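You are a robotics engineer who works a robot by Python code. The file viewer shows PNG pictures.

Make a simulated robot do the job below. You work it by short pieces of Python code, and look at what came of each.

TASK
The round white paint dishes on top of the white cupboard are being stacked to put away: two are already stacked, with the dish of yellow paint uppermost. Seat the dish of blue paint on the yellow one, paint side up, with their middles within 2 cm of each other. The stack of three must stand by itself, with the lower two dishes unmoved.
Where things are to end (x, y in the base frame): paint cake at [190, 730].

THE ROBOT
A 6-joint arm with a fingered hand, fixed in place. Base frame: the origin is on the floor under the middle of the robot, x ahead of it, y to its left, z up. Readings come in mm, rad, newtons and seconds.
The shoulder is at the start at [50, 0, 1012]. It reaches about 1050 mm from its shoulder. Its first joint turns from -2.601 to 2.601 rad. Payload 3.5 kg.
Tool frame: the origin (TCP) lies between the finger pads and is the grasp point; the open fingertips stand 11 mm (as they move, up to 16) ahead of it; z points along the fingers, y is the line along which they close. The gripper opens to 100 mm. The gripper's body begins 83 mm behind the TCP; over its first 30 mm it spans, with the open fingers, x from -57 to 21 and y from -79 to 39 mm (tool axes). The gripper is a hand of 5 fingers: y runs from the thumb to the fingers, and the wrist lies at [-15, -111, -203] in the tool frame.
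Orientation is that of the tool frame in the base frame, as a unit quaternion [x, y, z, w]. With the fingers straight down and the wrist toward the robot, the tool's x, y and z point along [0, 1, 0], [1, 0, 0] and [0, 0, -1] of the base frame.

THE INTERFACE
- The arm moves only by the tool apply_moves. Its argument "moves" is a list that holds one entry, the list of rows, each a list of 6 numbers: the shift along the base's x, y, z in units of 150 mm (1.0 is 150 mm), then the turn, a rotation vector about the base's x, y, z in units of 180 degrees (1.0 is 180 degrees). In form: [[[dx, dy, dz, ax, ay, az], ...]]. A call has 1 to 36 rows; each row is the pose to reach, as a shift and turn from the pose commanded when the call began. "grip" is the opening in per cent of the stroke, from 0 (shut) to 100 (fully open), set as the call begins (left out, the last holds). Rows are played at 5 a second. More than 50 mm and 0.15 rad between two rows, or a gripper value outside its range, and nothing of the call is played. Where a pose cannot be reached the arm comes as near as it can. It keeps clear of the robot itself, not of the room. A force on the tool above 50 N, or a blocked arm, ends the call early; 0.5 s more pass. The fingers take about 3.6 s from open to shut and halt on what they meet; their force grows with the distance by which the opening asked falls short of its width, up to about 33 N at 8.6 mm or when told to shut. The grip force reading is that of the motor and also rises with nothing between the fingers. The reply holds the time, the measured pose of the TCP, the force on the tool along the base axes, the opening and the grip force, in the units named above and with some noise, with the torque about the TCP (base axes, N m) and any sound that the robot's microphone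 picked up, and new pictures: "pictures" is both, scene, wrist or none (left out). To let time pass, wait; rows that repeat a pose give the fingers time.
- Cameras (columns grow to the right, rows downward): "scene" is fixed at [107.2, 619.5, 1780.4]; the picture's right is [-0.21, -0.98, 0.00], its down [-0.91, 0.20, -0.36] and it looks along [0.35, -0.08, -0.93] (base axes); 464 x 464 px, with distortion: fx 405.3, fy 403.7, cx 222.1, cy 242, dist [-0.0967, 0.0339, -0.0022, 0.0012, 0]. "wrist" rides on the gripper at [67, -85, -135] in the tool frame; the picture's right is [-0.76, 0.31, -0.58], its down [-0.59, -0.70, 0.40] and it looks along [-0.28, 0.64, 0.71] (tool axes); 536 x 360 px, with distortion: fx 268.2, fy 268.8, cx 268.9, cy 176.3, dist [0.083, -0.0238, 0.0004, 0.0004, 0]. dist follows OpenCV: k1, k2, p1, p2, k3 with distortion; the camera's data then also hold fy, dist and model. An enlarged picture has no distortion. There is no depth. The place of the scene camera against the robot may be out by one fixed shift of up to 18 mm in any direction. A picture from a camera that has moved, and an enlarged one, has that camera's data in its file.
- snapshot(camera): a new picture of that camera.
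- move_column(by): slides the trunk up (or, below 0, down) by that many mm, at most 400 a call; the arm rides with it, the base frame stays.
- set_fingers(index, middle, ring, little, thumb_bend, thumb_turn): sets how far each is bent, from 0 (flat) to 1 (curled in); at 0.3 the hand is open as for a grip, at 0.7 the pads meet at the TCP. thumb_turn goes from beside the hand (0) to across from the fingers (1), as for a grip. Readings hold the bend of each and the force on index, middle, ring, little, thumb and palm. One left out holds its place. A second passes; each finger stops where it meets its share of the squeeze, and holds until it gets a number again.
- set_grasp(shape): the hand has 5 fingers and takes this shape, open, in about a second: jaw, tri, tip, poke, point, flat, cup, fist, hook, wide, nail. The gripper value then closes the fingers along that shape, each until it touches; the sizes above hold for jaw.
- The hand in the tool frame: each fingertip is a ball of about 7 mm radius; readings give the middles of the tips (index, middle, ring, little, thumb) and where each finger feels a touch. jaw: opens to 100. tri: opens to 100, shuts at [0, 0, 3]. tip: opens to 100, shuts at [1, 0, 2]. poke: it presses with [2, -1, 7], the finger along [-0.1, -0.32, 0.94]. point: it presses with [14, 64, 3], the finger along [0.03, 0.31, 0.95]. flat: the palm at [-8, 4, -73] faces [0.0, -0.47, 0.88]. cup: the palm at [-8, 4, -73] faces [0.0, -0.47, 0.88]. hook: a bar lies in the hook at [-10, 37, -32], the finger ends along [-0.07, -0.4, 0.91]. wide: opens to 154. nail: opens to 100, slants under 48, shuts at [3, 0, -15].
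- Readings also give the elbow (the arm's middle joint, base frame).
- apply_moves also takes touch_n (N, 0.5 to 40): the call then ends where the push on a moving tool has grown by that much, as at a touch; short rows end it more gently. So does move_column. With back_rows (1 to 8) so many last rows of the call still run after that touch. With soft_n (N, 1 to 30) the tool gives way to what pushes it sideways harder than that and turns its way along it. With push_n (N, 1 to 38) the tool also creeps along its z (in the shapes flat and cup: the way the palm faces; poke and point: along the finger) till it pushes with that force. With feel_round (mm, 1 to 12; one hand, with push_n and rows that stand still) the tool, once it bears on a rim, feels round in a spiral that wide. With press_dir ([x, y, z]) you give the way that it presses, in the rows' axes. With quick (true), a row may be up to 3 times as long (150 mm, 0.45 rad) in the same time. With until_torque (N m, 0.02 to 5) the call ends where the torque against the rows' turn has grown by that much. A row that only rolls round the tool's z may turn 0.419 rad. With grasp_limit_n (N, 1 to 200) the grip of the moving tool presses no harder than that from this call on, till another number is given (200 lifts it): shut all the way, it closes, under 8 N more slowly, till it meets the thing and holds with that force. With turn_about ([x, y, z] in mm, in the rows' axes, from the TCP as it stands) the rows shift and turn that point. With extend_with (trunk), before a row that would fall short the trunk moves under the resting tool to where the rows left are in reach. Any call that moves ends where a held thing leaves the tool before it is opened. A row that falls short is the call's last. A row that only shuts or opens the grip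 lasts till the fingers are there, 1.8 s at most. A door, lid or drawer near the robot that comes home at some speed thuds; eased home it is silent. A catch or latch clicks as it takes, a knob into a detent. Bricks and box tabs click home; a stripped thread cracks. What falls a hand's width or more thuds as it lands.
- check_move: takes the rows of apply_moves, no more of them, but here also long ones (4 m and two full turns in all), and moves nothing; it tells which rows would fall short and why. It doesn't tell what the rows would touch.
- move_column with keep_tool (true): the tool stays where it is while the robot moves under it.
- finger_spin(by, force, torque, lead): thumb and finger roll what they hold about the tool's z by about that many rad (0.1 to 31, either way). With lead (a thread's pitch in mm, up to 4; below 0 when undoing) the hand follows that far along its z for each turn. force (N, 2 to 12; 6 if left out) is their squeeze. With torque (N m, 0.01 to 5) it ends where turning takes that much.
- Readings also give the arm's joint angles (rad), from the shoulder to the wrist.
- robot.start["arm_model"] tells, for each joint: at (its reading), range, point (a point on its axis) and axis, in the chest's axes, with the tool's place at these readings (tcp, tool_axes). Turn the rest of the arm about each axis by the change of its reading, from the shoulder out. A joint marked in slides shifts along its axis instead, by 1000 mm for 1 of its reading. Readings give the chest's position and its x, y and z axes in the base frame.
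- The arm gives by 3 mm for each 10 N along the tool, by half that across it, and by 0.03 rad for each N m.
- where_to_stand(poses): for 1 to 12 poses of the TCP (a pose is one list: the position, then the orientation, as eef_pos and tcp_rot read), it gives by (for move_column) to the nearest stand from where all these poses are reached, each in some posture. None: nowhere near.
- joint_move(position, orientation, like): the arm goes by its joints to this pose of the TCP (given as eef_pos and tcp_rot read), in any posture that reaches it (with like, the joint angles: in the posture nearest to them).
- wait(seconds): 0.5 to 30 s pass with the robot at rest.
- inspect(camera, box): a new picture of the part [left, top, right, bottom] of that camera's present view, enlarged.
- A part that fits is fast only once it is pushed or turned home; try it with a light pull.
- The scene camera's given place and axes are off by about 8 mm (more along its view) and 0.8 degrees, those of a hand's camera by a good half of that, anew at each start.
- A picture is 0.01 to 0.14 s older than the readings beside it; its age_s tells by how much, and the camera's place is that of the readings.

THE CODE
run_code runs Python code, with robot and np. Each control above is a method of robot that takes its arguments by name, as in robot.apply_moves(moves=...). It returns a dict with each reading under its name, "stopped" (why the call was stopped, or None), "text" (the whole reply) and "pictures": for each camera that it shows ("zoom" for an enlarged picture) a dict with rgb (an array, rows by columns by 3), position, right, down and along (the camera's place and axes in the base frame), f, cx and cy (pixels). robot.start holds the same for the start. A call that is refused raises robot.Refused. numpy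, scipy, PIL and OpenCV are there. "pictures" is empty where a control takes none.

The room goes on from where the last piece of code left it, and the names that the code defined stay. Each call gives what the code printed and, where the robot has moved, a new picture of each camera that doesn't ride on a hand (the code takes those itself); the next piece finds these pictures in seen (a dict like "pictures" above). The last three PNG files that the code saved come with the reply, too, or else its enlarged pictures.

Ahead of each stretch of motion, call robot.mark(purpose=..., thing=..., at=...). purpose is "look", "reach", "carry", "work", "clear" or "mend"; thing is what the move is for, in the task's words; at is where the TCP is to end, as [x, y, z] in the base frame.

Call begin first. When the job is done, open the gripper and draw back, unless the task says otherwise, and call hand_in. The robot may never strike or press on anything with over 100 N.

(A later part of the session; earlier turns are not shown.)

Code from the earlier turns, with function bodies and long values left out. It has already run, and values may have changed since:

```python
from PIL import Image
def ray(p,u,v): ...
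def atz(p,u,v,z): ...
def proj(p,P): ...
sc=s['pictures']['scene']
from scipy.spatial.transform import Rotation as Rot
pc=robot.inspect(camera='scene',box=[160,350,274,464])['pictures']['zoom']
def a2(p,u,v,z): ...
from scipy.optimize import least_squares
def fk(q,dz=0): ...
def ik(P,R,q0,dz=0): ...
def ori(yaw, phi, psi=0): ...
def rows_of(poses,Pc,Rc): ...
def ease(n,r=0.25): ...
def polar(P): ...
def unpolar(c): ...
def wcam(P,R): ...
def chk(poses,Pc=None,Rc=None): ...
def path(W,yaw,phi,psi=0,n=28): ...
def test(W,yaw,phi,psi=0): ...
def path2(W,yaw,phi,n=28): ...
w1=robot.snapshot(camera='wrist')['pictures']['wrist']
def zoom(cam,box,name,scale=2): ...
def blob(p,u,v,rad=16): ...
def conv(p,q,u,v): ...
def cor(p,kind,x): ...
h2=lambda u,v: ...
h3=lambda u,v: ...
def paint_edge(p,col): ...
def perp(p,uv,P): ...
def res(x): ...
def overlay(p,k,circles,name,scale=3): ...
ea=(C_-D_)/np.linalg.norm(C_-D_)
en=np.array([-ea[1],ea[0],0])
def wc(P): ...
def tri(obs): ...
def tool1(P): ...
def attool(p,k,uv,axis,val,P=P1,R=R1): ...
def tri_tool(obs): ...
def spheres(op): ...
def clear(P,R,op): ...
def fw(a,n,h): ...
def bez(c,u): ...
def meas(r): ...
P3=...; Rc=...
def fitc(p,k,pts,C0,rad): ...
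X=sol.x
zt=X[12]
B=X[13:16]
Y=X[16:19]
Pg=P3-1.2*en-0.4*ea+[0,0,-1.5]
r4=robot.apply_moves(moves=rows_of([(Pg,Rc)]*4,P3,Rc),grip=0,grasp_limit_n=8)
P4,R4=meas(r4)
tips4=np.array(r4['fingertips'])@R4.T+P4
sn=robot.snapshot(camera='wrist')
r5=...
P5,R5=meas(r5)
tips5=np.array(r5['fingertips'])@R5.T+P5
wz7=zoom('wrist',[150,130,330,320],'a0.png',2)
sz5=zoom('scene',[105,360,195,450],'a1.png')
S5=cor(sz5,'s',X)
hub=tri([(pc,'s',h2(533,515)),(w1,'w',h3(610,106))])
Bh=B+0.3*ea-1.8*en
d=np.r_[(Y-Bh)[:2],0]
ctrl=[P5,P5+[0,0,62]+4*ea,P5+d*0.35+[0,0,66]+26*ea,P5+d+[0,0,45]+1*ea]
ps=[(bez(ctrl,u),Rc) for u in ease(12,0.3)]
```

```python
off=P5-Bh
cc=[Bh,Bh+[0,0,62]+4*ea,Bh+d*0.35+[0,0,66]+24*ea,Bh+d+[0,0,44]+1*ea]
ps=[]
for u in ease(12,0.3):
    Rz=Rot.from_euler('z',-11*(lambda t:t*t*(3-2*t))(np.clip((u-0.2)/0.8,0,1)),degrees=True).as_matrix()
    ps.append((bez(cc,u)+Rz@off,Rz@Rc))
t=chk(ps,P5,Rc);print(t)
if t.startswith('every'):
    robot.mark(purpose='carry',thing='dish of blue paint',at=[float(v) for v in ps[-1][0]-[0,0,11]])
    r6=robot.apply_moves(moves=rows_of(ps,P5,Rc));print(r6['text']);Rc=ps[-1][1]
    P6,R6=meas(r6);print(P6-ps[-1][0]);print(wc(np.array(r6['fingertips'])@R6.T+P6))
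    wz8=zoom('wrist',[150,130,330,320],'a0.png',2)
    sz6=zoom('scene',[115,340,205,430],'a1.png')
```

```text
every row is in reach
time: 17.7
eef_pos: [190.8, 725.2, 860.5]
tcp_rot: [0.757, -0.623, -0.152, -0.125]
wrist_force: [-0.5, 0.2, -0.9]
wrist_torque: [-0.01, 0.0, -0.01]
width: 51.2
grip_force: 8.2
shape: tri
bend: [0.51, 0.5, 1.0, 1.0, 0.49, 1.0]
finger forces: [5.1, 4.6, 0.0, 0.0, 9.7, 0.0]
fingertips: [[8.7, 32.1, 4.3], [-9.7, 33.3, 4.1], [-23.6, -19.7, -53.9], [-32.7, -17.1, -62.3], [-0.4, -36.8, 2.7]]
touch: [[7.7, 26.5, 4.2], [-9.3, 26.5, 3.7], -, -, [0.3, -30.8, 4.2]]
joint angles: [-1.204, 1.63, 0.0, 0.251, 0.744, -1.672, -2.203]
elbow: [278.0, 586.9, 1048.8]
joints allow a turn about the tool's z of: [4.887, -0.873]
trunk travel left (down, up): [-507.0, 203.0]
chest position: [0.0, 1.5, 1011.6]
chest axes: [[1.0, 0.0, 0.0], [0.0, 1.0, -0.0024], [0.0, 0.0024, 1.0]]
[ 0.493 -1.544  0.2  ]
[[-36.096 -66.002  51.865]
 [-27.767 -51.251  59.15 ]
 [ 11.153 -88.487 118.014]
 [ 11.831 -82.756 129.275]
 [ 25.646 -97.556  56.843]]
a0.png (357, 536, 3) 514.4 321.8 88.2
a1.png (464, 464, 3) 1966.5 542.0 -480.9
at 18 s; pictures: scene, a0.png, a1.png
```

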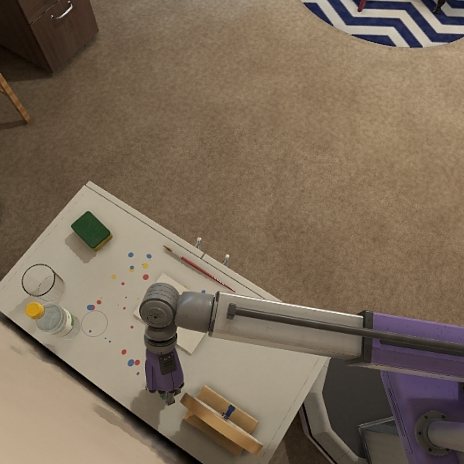

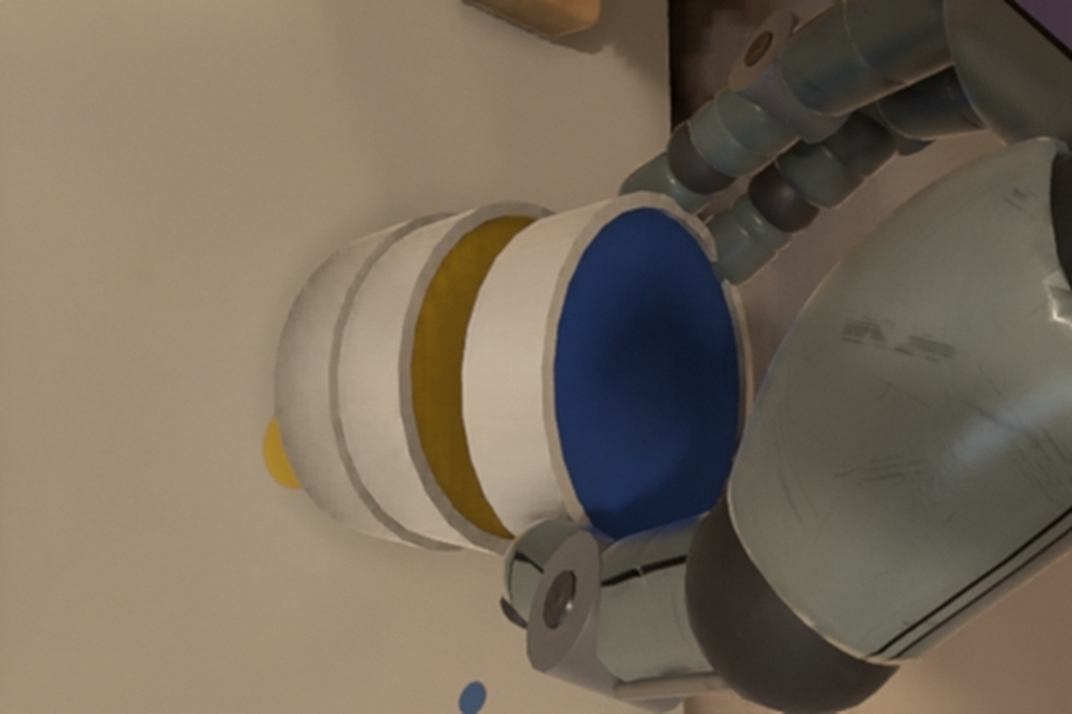

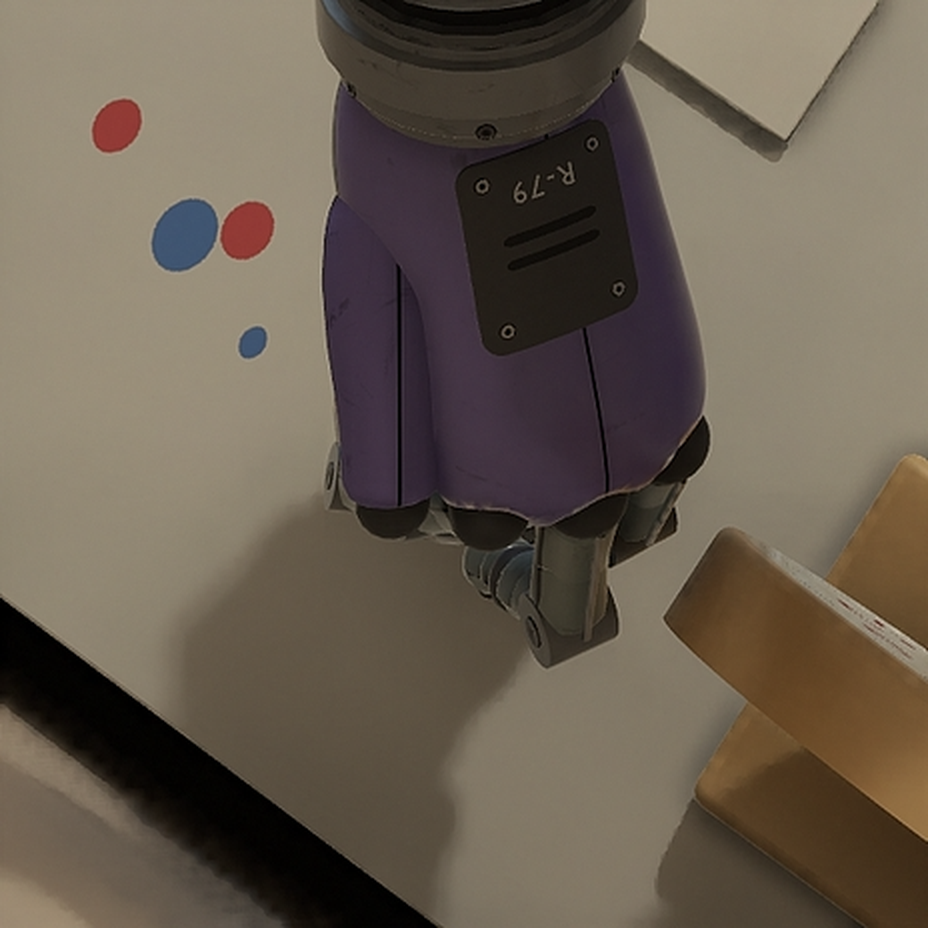

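```python
def fitxy(p,pts,z,rad,C0):
    pc_=cor(p,'w',X);Q=np.array([atz(pc_,*uv,z)[:2] for uv in pts])
    so=least_squares(lambda C:np.linalg.norm(Q-C[:2],axis=1)-(rad or C[2]),np.r_[C0[:2],30],loss='soft_l1',f_scale=0.3);return so.x,np.std(so.fun)
yr=[h2(*q_) for q_ in [(548,210),(514,201),(480,207),(450,230),(423,270),(405,318),(398,375),(404,432),(423,485),(458,531),(500,555)]]
br=[h2(*q_) for q_ in [(645,190),(676,201),(703,228),(741,305),(751,355),(752,395),(612,204),(583,233),(560,275),(546,325),(542,385),(548,450),(568,510)]]
zb=zt+17+P6[2]-P5[2]
fy=fitxy(wz8,yr,zt+33.5,None,Y);fb=fitxy(wz8,br,zb,None,Y);print(fy,fb,Y)
print(fitc(wz8,'w',yr,Y,30.8),fitc(wz8,'w',br,np.r_[Y[:2],zb],30.8))
print('by pose',P6-Rz@off)
```

```text
(array([192.463, 727.215,  30.791]), np.float64(0.12630940851870504)) (array([193.243, 729.791,  30.794]), np.float64(0.384020171423083)) [192.02  727.754 833.559]
(array([192.444, 727.23 , 834.8  ]), np.float64(0.1262689357715767)) (array([193.139, 729.798, 862.45 ]), np.float64(0.37920350262142843))
by pose [193.226 726.912 861.471]
at 18 s; pictures: none, as the robot has not moved
```

```python
dx=np.array([-0.7,-2.2,0])
ps=[(P6+dx*f+[0,0,-dz],Rc) for f,dz in [(.6,3),(1,6),(1,8.3),(1,9.7),(1,10.7),(1,11.6),(1,12.4),(1,13.2),(1,14)]]
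robot.mark(purpose='carry',thing='dish of blue paint',at=[float(v) for v in P6+dx-[0,0,11]])
r7=robot.apply_moves(moves=rows_of(ps,P6,Rc),touch_n=2);print(r7['stopped']);print(r7['text'])
P7,R7=meas(r7);print(P7-P6)
wz9=zoom('wrist',[150,130,330,320],'a0.png',2)
sz7=zoom('scene',[115,340,205,430],'a1.png')
```

```text
stopped in row 9: the force on the tool changed by as much as was asked; the commanded pose now lies on the row's line, as far along as the tool got
time: 20.0
eef_pos: [190.7, 724.2, 847.1]
tcp_rot: [0.758, -0.623, -0.151, -0.125]
wrist_force: [0.2, 0.6, 1.7]
wrist_torque: [0.01, -0.03, 0.01]
width: 51.4
grip_force: 8.3
shape: tri
bend: [0.5, 0.5, 1.0, 1.0, 0.49, 1.0]
finger forces: [4.5, 4.9, 0.0, 0.1, 9.7, 0.0]
fingertips: [[8.7, 32.1, 4.3], [-9.7, 33.3, 4.1], [-23.0, -18.4, -54.7], [-31.9, -16.1, -63.1], [-0.4, -36.8, 2.7]]
touch: [[8.6, 27.2, 4.0], [-8.6, 27.2, 4.0], -, -, [-0.4, -30.5, 4.2]]
joint angles: [-1.203, 1.614, 0.0, 0.25, 0.742, -1.662, -2.215]
elbow: [278.6, 587.4, 1040.7]
joints allow a turn about the tool's z of: [4.887, -0.873]
trunk travel left (down, up): [-507.0, 203.0]
chest position: [-0.1, 1.4, 1011.6]
chest axes: [[1.0, 0.0, 0.0001], [0.0, 1.0, -0.0022], [-0.0001, 0.0022, 1.0]]
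stopped in row 9: the force on the tool changed by as much as was asked; the commanded pose now lies on the row's line, as far along as the tool got
[ -0.1  -1.  -13.4]
a0.png (357, 536, 3) 514.4 321.8 88.2
a1.png (464, 464, 3) 1966.5 542.0 -480.9
at 20 s; pictures: scene, a0.png, a1.png
```

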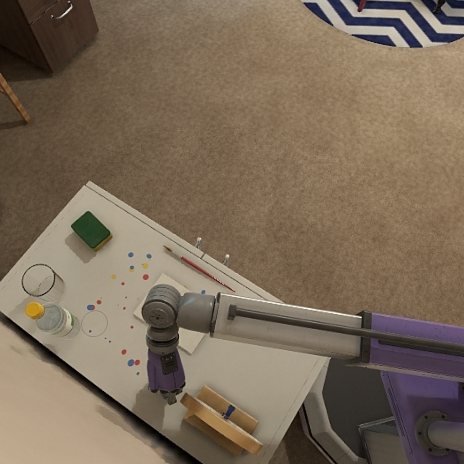

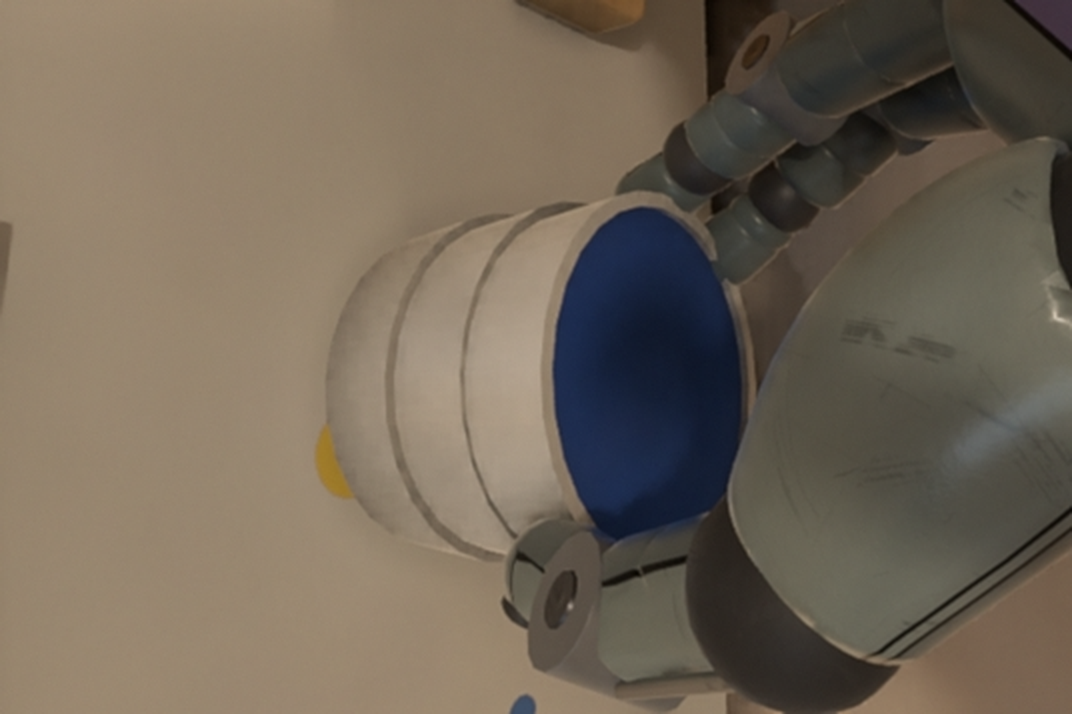

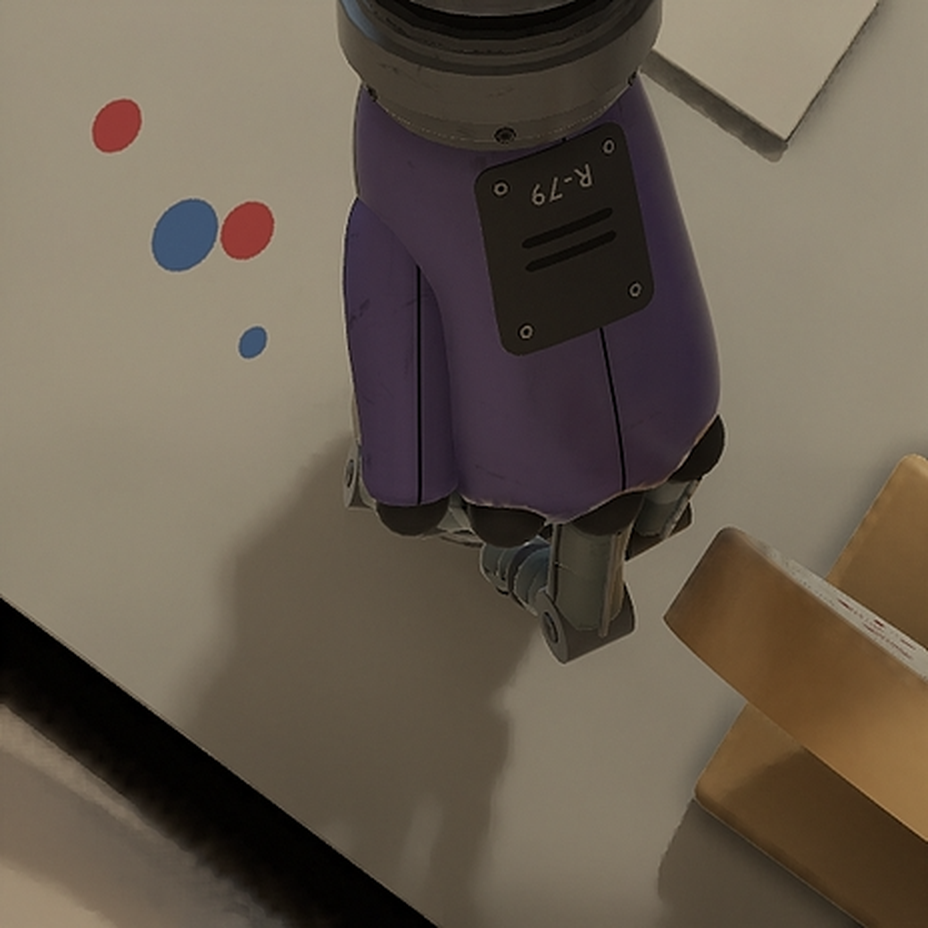

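```python
Pend=P7+75*ea-60*en+[0,0,115]
robot.mark(purpose='clear',thing='dish of blue paint',at=[float(v) for v in Pend])
r8=robot.apply_moves(moves=[[[0,0,0,0,0,0]]],grip=73);print(r8['text'])
P8,R8=meas(r8);tips8=np.array(r8['fingertips'])@R8.T+P8;print(np.linalg.norm((tips8-Y)[:,:2],axis=1))
wz10=zoom('wrist',[150,130,330,320],'a0.png',2)
sz8=zoom('scene',[115,340,205,430],'a1.png')
cc=[P8,P8+[0,0,50],P8+35*ea+5*en+[0,0,80],Pend]
ps=[(bez(cc,u),Rc) for u in ease(10,0.3)]
for P,R in ps: print(wc(P)-wc(P8),clear(P,R,73))
print(chk(ps,P8,Rc))
```

```text
time: 21.7
eef_pos: [190.6, 724.1, 846.7]
tcp_rot: [0.757, -0.623, -0.152, -0.125]
wrist_force: [0.5, -0.2, -0.7]
mean force: [0.03, 0.1, 0.55]
wrist_torque: [-0.01, 0.01, 0.0]
width: 72.0
grip_force: 0.1
shape: tri
bend: [0.42, 0.41, 0.94, 0.96, 0.4, 0.99]
finger forces: [0.0, 0.0, 0.1, 0.0, 0.0, 0.1]
fingertips: [[7.4, 42.8, 2.8], [-8.5, 43.4, 4.6], [-23.0, -16.9, -41.7], [-33.0, -15.5, -50.4], [-0.3, -44.6, 2.6]]
joint angles: [-1.203, 1.614, 0.0, 0.25, 0.744, -1.662, -2.215]
elbow: [278.6, 587.4, 1040.7]
joints allow a turn about the tool's z of: [4.887, -0.873]
trunk travel left (down, up): [-507.0, 203.0]
chest position: [-0.1, 1.4, 1011.6]
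chest axes: [[1.0, 0.0, 0.0001], [0.0, 1.0, -0.0023], [-0.0001, 0.0023, 1.0]]
[45.802 45.932 14.92  15.455 42.551]
a0.png (357, 536, 3) 514.4 321.8 88.2
a1.png (464, 464, 3) 1966.5 542.0 -480.9
[0.059 0.007 3.538] {'wall': (np.float64(79.9), 'lPIP'), 'clock': (np.float64(5.4), 'iPIP'), 'stack': (np.float64(8.4), 'ttip')}
[ 0.927  0.071 13.763] {'wall': (np.float64(79.8), 'lPIP'), 'clock': (np.float64(4.1), 'iPIP'), 'stack': (np.float64(16.8), 'ttip')}
[ 4.528 -0.049 29.638] {'wall': (np.float64(79.9), 'lPIP'), 'clock': (np.float64(6.3), 'iPIP'), 'stack': (np.float64(30.3), 'itip')}
[12.033 -1.503 47.075] {'wall': (np.float64(81.4), 'lPIP'), 'clock': (np.float64(14.7), 'iPIP'), 'stack': (np.float64(46.0), 'itip')}
[22.518 -5.625 63.175] {'wall': (np.float64(85.5), 'lPIP'), 'clock': (np.float64(28.0), 'iPIP'), 'stack': (np.float64(61.9), 'itip')}
[ 35.46  -13.726  78.381] {'wall': (np.float64(93.6), 'lPIP'), 'clock': (np.float64(44.9), 'iPIP'), 'stack': (np.float64(77.1), 'itip')}
[ 50.338 -27.119  93.137] {'wall': (np.float64(107.0), 'lPIP'), 'clock': (np.float64(64.5), 'itip'), 'stack': (np.float64(91.8), 'itip')}
[ 63.838 -43.268 105.411] {'wall': (np.float64(123.1), 'lPIP'), 'clock': (np.float64(81.8), 'itip'), 'stack': (np.float64(104.1), 'itip')}
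[ 72.283 -55.474 112.88 ] {'wall': (np.float64(135.3), 'lPIP'), 'clock': (np.float64(94.4), 'itip'), 'stack': (np.float64(112.9), 'itip')}
[ 75.141 -59.999 115.4  ] {'wall': (np.float64(139.9), 'lPIP'), 'clock': (np.float64(99.1), 'itip'), 'stack': (np.float64(116.2), 'itip')}
every row is in reach
at 22 s; pictures: scene, a0.png, a1.png
```

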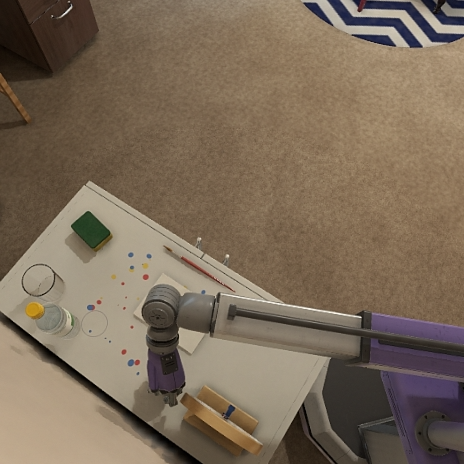

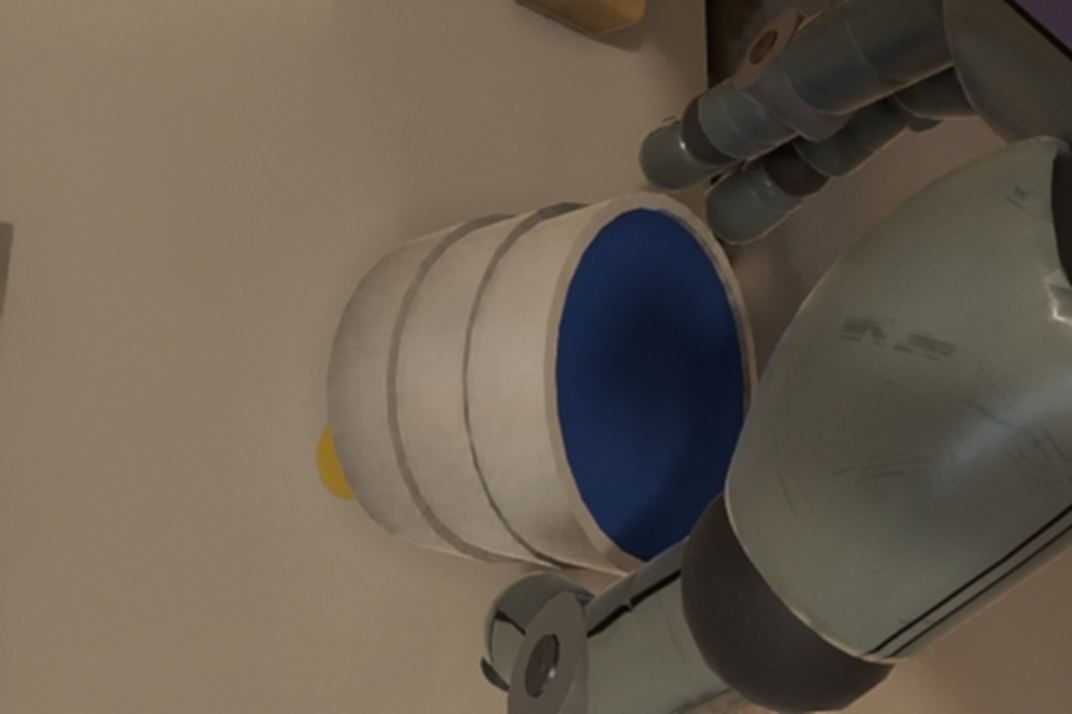

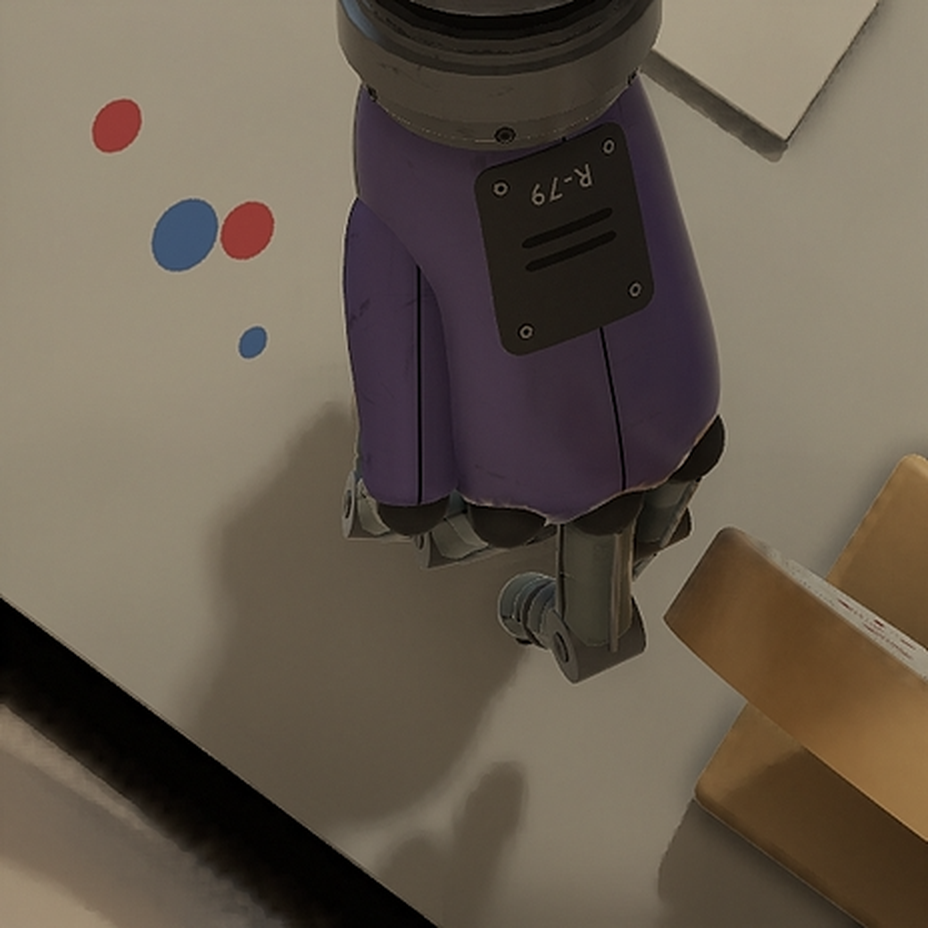

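```python
cc=[P8,P8+[0,0,50]+7*ea+7*en,P8+38*ea+5*en+[0,0,82],Pend]
ps=[(bez(cc,u),Rc) for u in ease(10,0.3)]
r9=robot.apply_moves(moves=rows_of(ps,P8,Rc));print(r9['stopped'],r9['text'])
w9=robot.snapshot(camera='wrist')['pictures']['wrist']
u,v=proj(cor(w9,'w',X),[Y[0],Y[1],zt+25])[0]
wz11=zoom('wrist',[int(u-70),int(v-55),int(u+70),int(v+55)],'a0.png',2)
sz9=zoom('scene',[115,340,205,430],'a1.png')
eb=paint_edge(sz9,'b');ew=paint_edge(wz11,'b')
so=least_squares(lambda C:[np.linalg.norm((atz(cor(p,k,X),*uv,C[2])-C)[:2])-X[19] for p,k,e in((sz9,'s',eb),(wz11,'w',ew)) for uv in e],Y+[0,0,16],loss='soft_l1');print(so.x,so.x-Y)
Image.fromarray(np.hstack([sc['rgb'],robot.snapshot(camera='scene')['pictures']['scene']['rgb']])).resize((1856,928),Image.LANCZOS).save('a2.png')
```

```text
None time: 24.1
eef_pos: [287.1, 735.0, 964.4]
tcp_rot: [0.757, -0.623, -0.152, -0.125]
wrist_force: [-0.5, 0.2, -0.6]
wrist_torque: [0.03, 0.03, -0.02]
width: 72.0
grip_force: 0.0
shape: tri
bend: [0.42, 0.41, 0.94, 0.96, 0.4, 0.99]
finger forces: [0.0, 0.0, 0.0, 0.0, 0.0, 0.1]
fingertips: [[7.4, 42.8, 2.8], [-8.5, 43.4, 4.6], [-22.4, -15.9, -41.2], [-33.3, -16.1, -48.7], [-0.3, -44.6, 2.6]]
joint angles: [-1.091, 1.759, 0.0, 0.311, 0.759, -1.843, -2.197]
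elbow: [360.2, 603.0, 1143.3]
joints allow a turn about the tool's z of: [4.712, -0.349]
trunk travel left (down, up): [-507.0, 203.0]
chest position: [0.2, 1.5, 1011.6]
chest axes: [[1.0, 0.0, -0.0002], [0.0, 1.0, -0.0023], [0.0002, 0.0023, 1.0]]
a0.png (357, 536, 3) 876.3 488.8 205.3
a1.png (464, 464, 3) 1966.5 542.0 -480.9
[192.73  727.892 851.374] [ 0.709  0.138 17.815]
at 24 s; pictures: scene, a0.png, a1.png, a2.png
```

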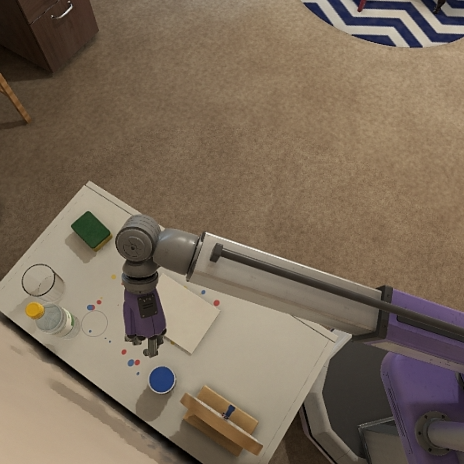

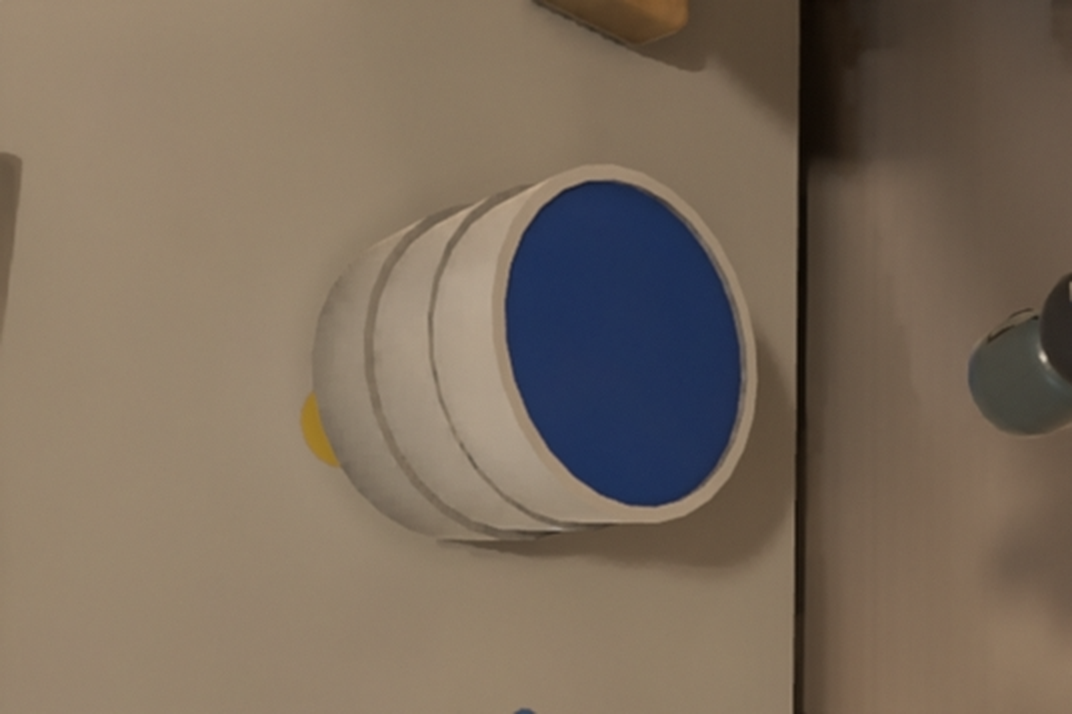

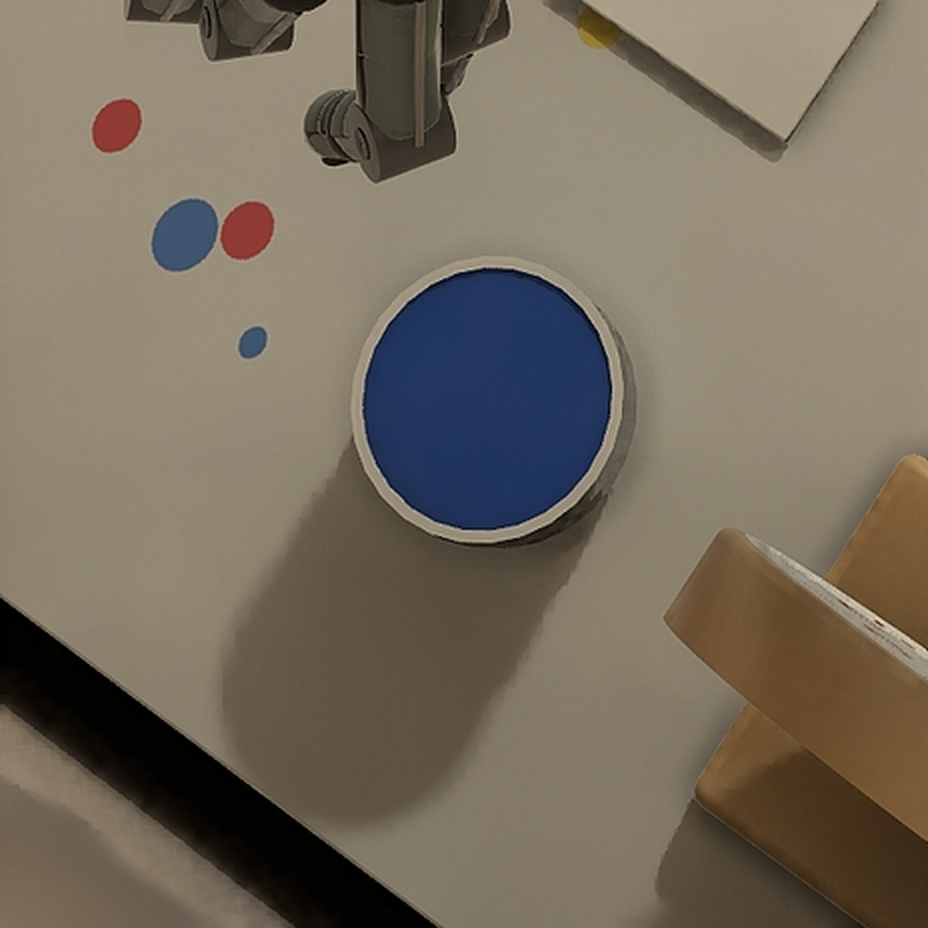

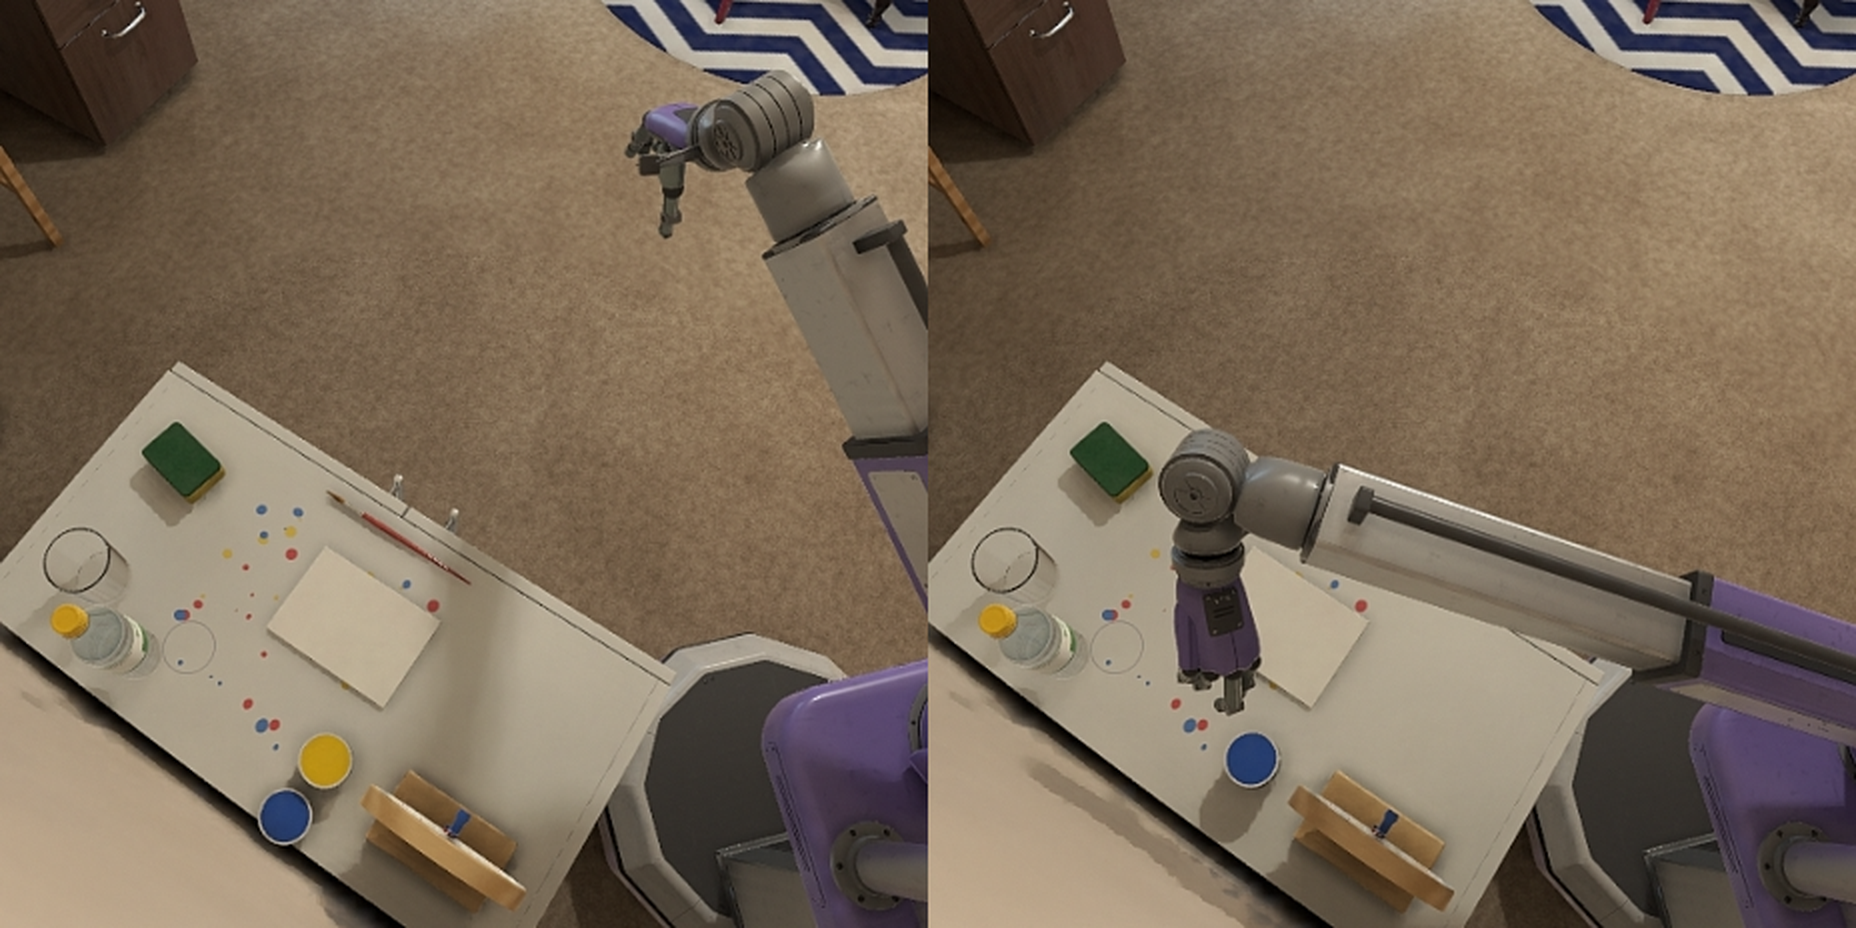

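Request:
hand_in()

```text
Handed in.
```

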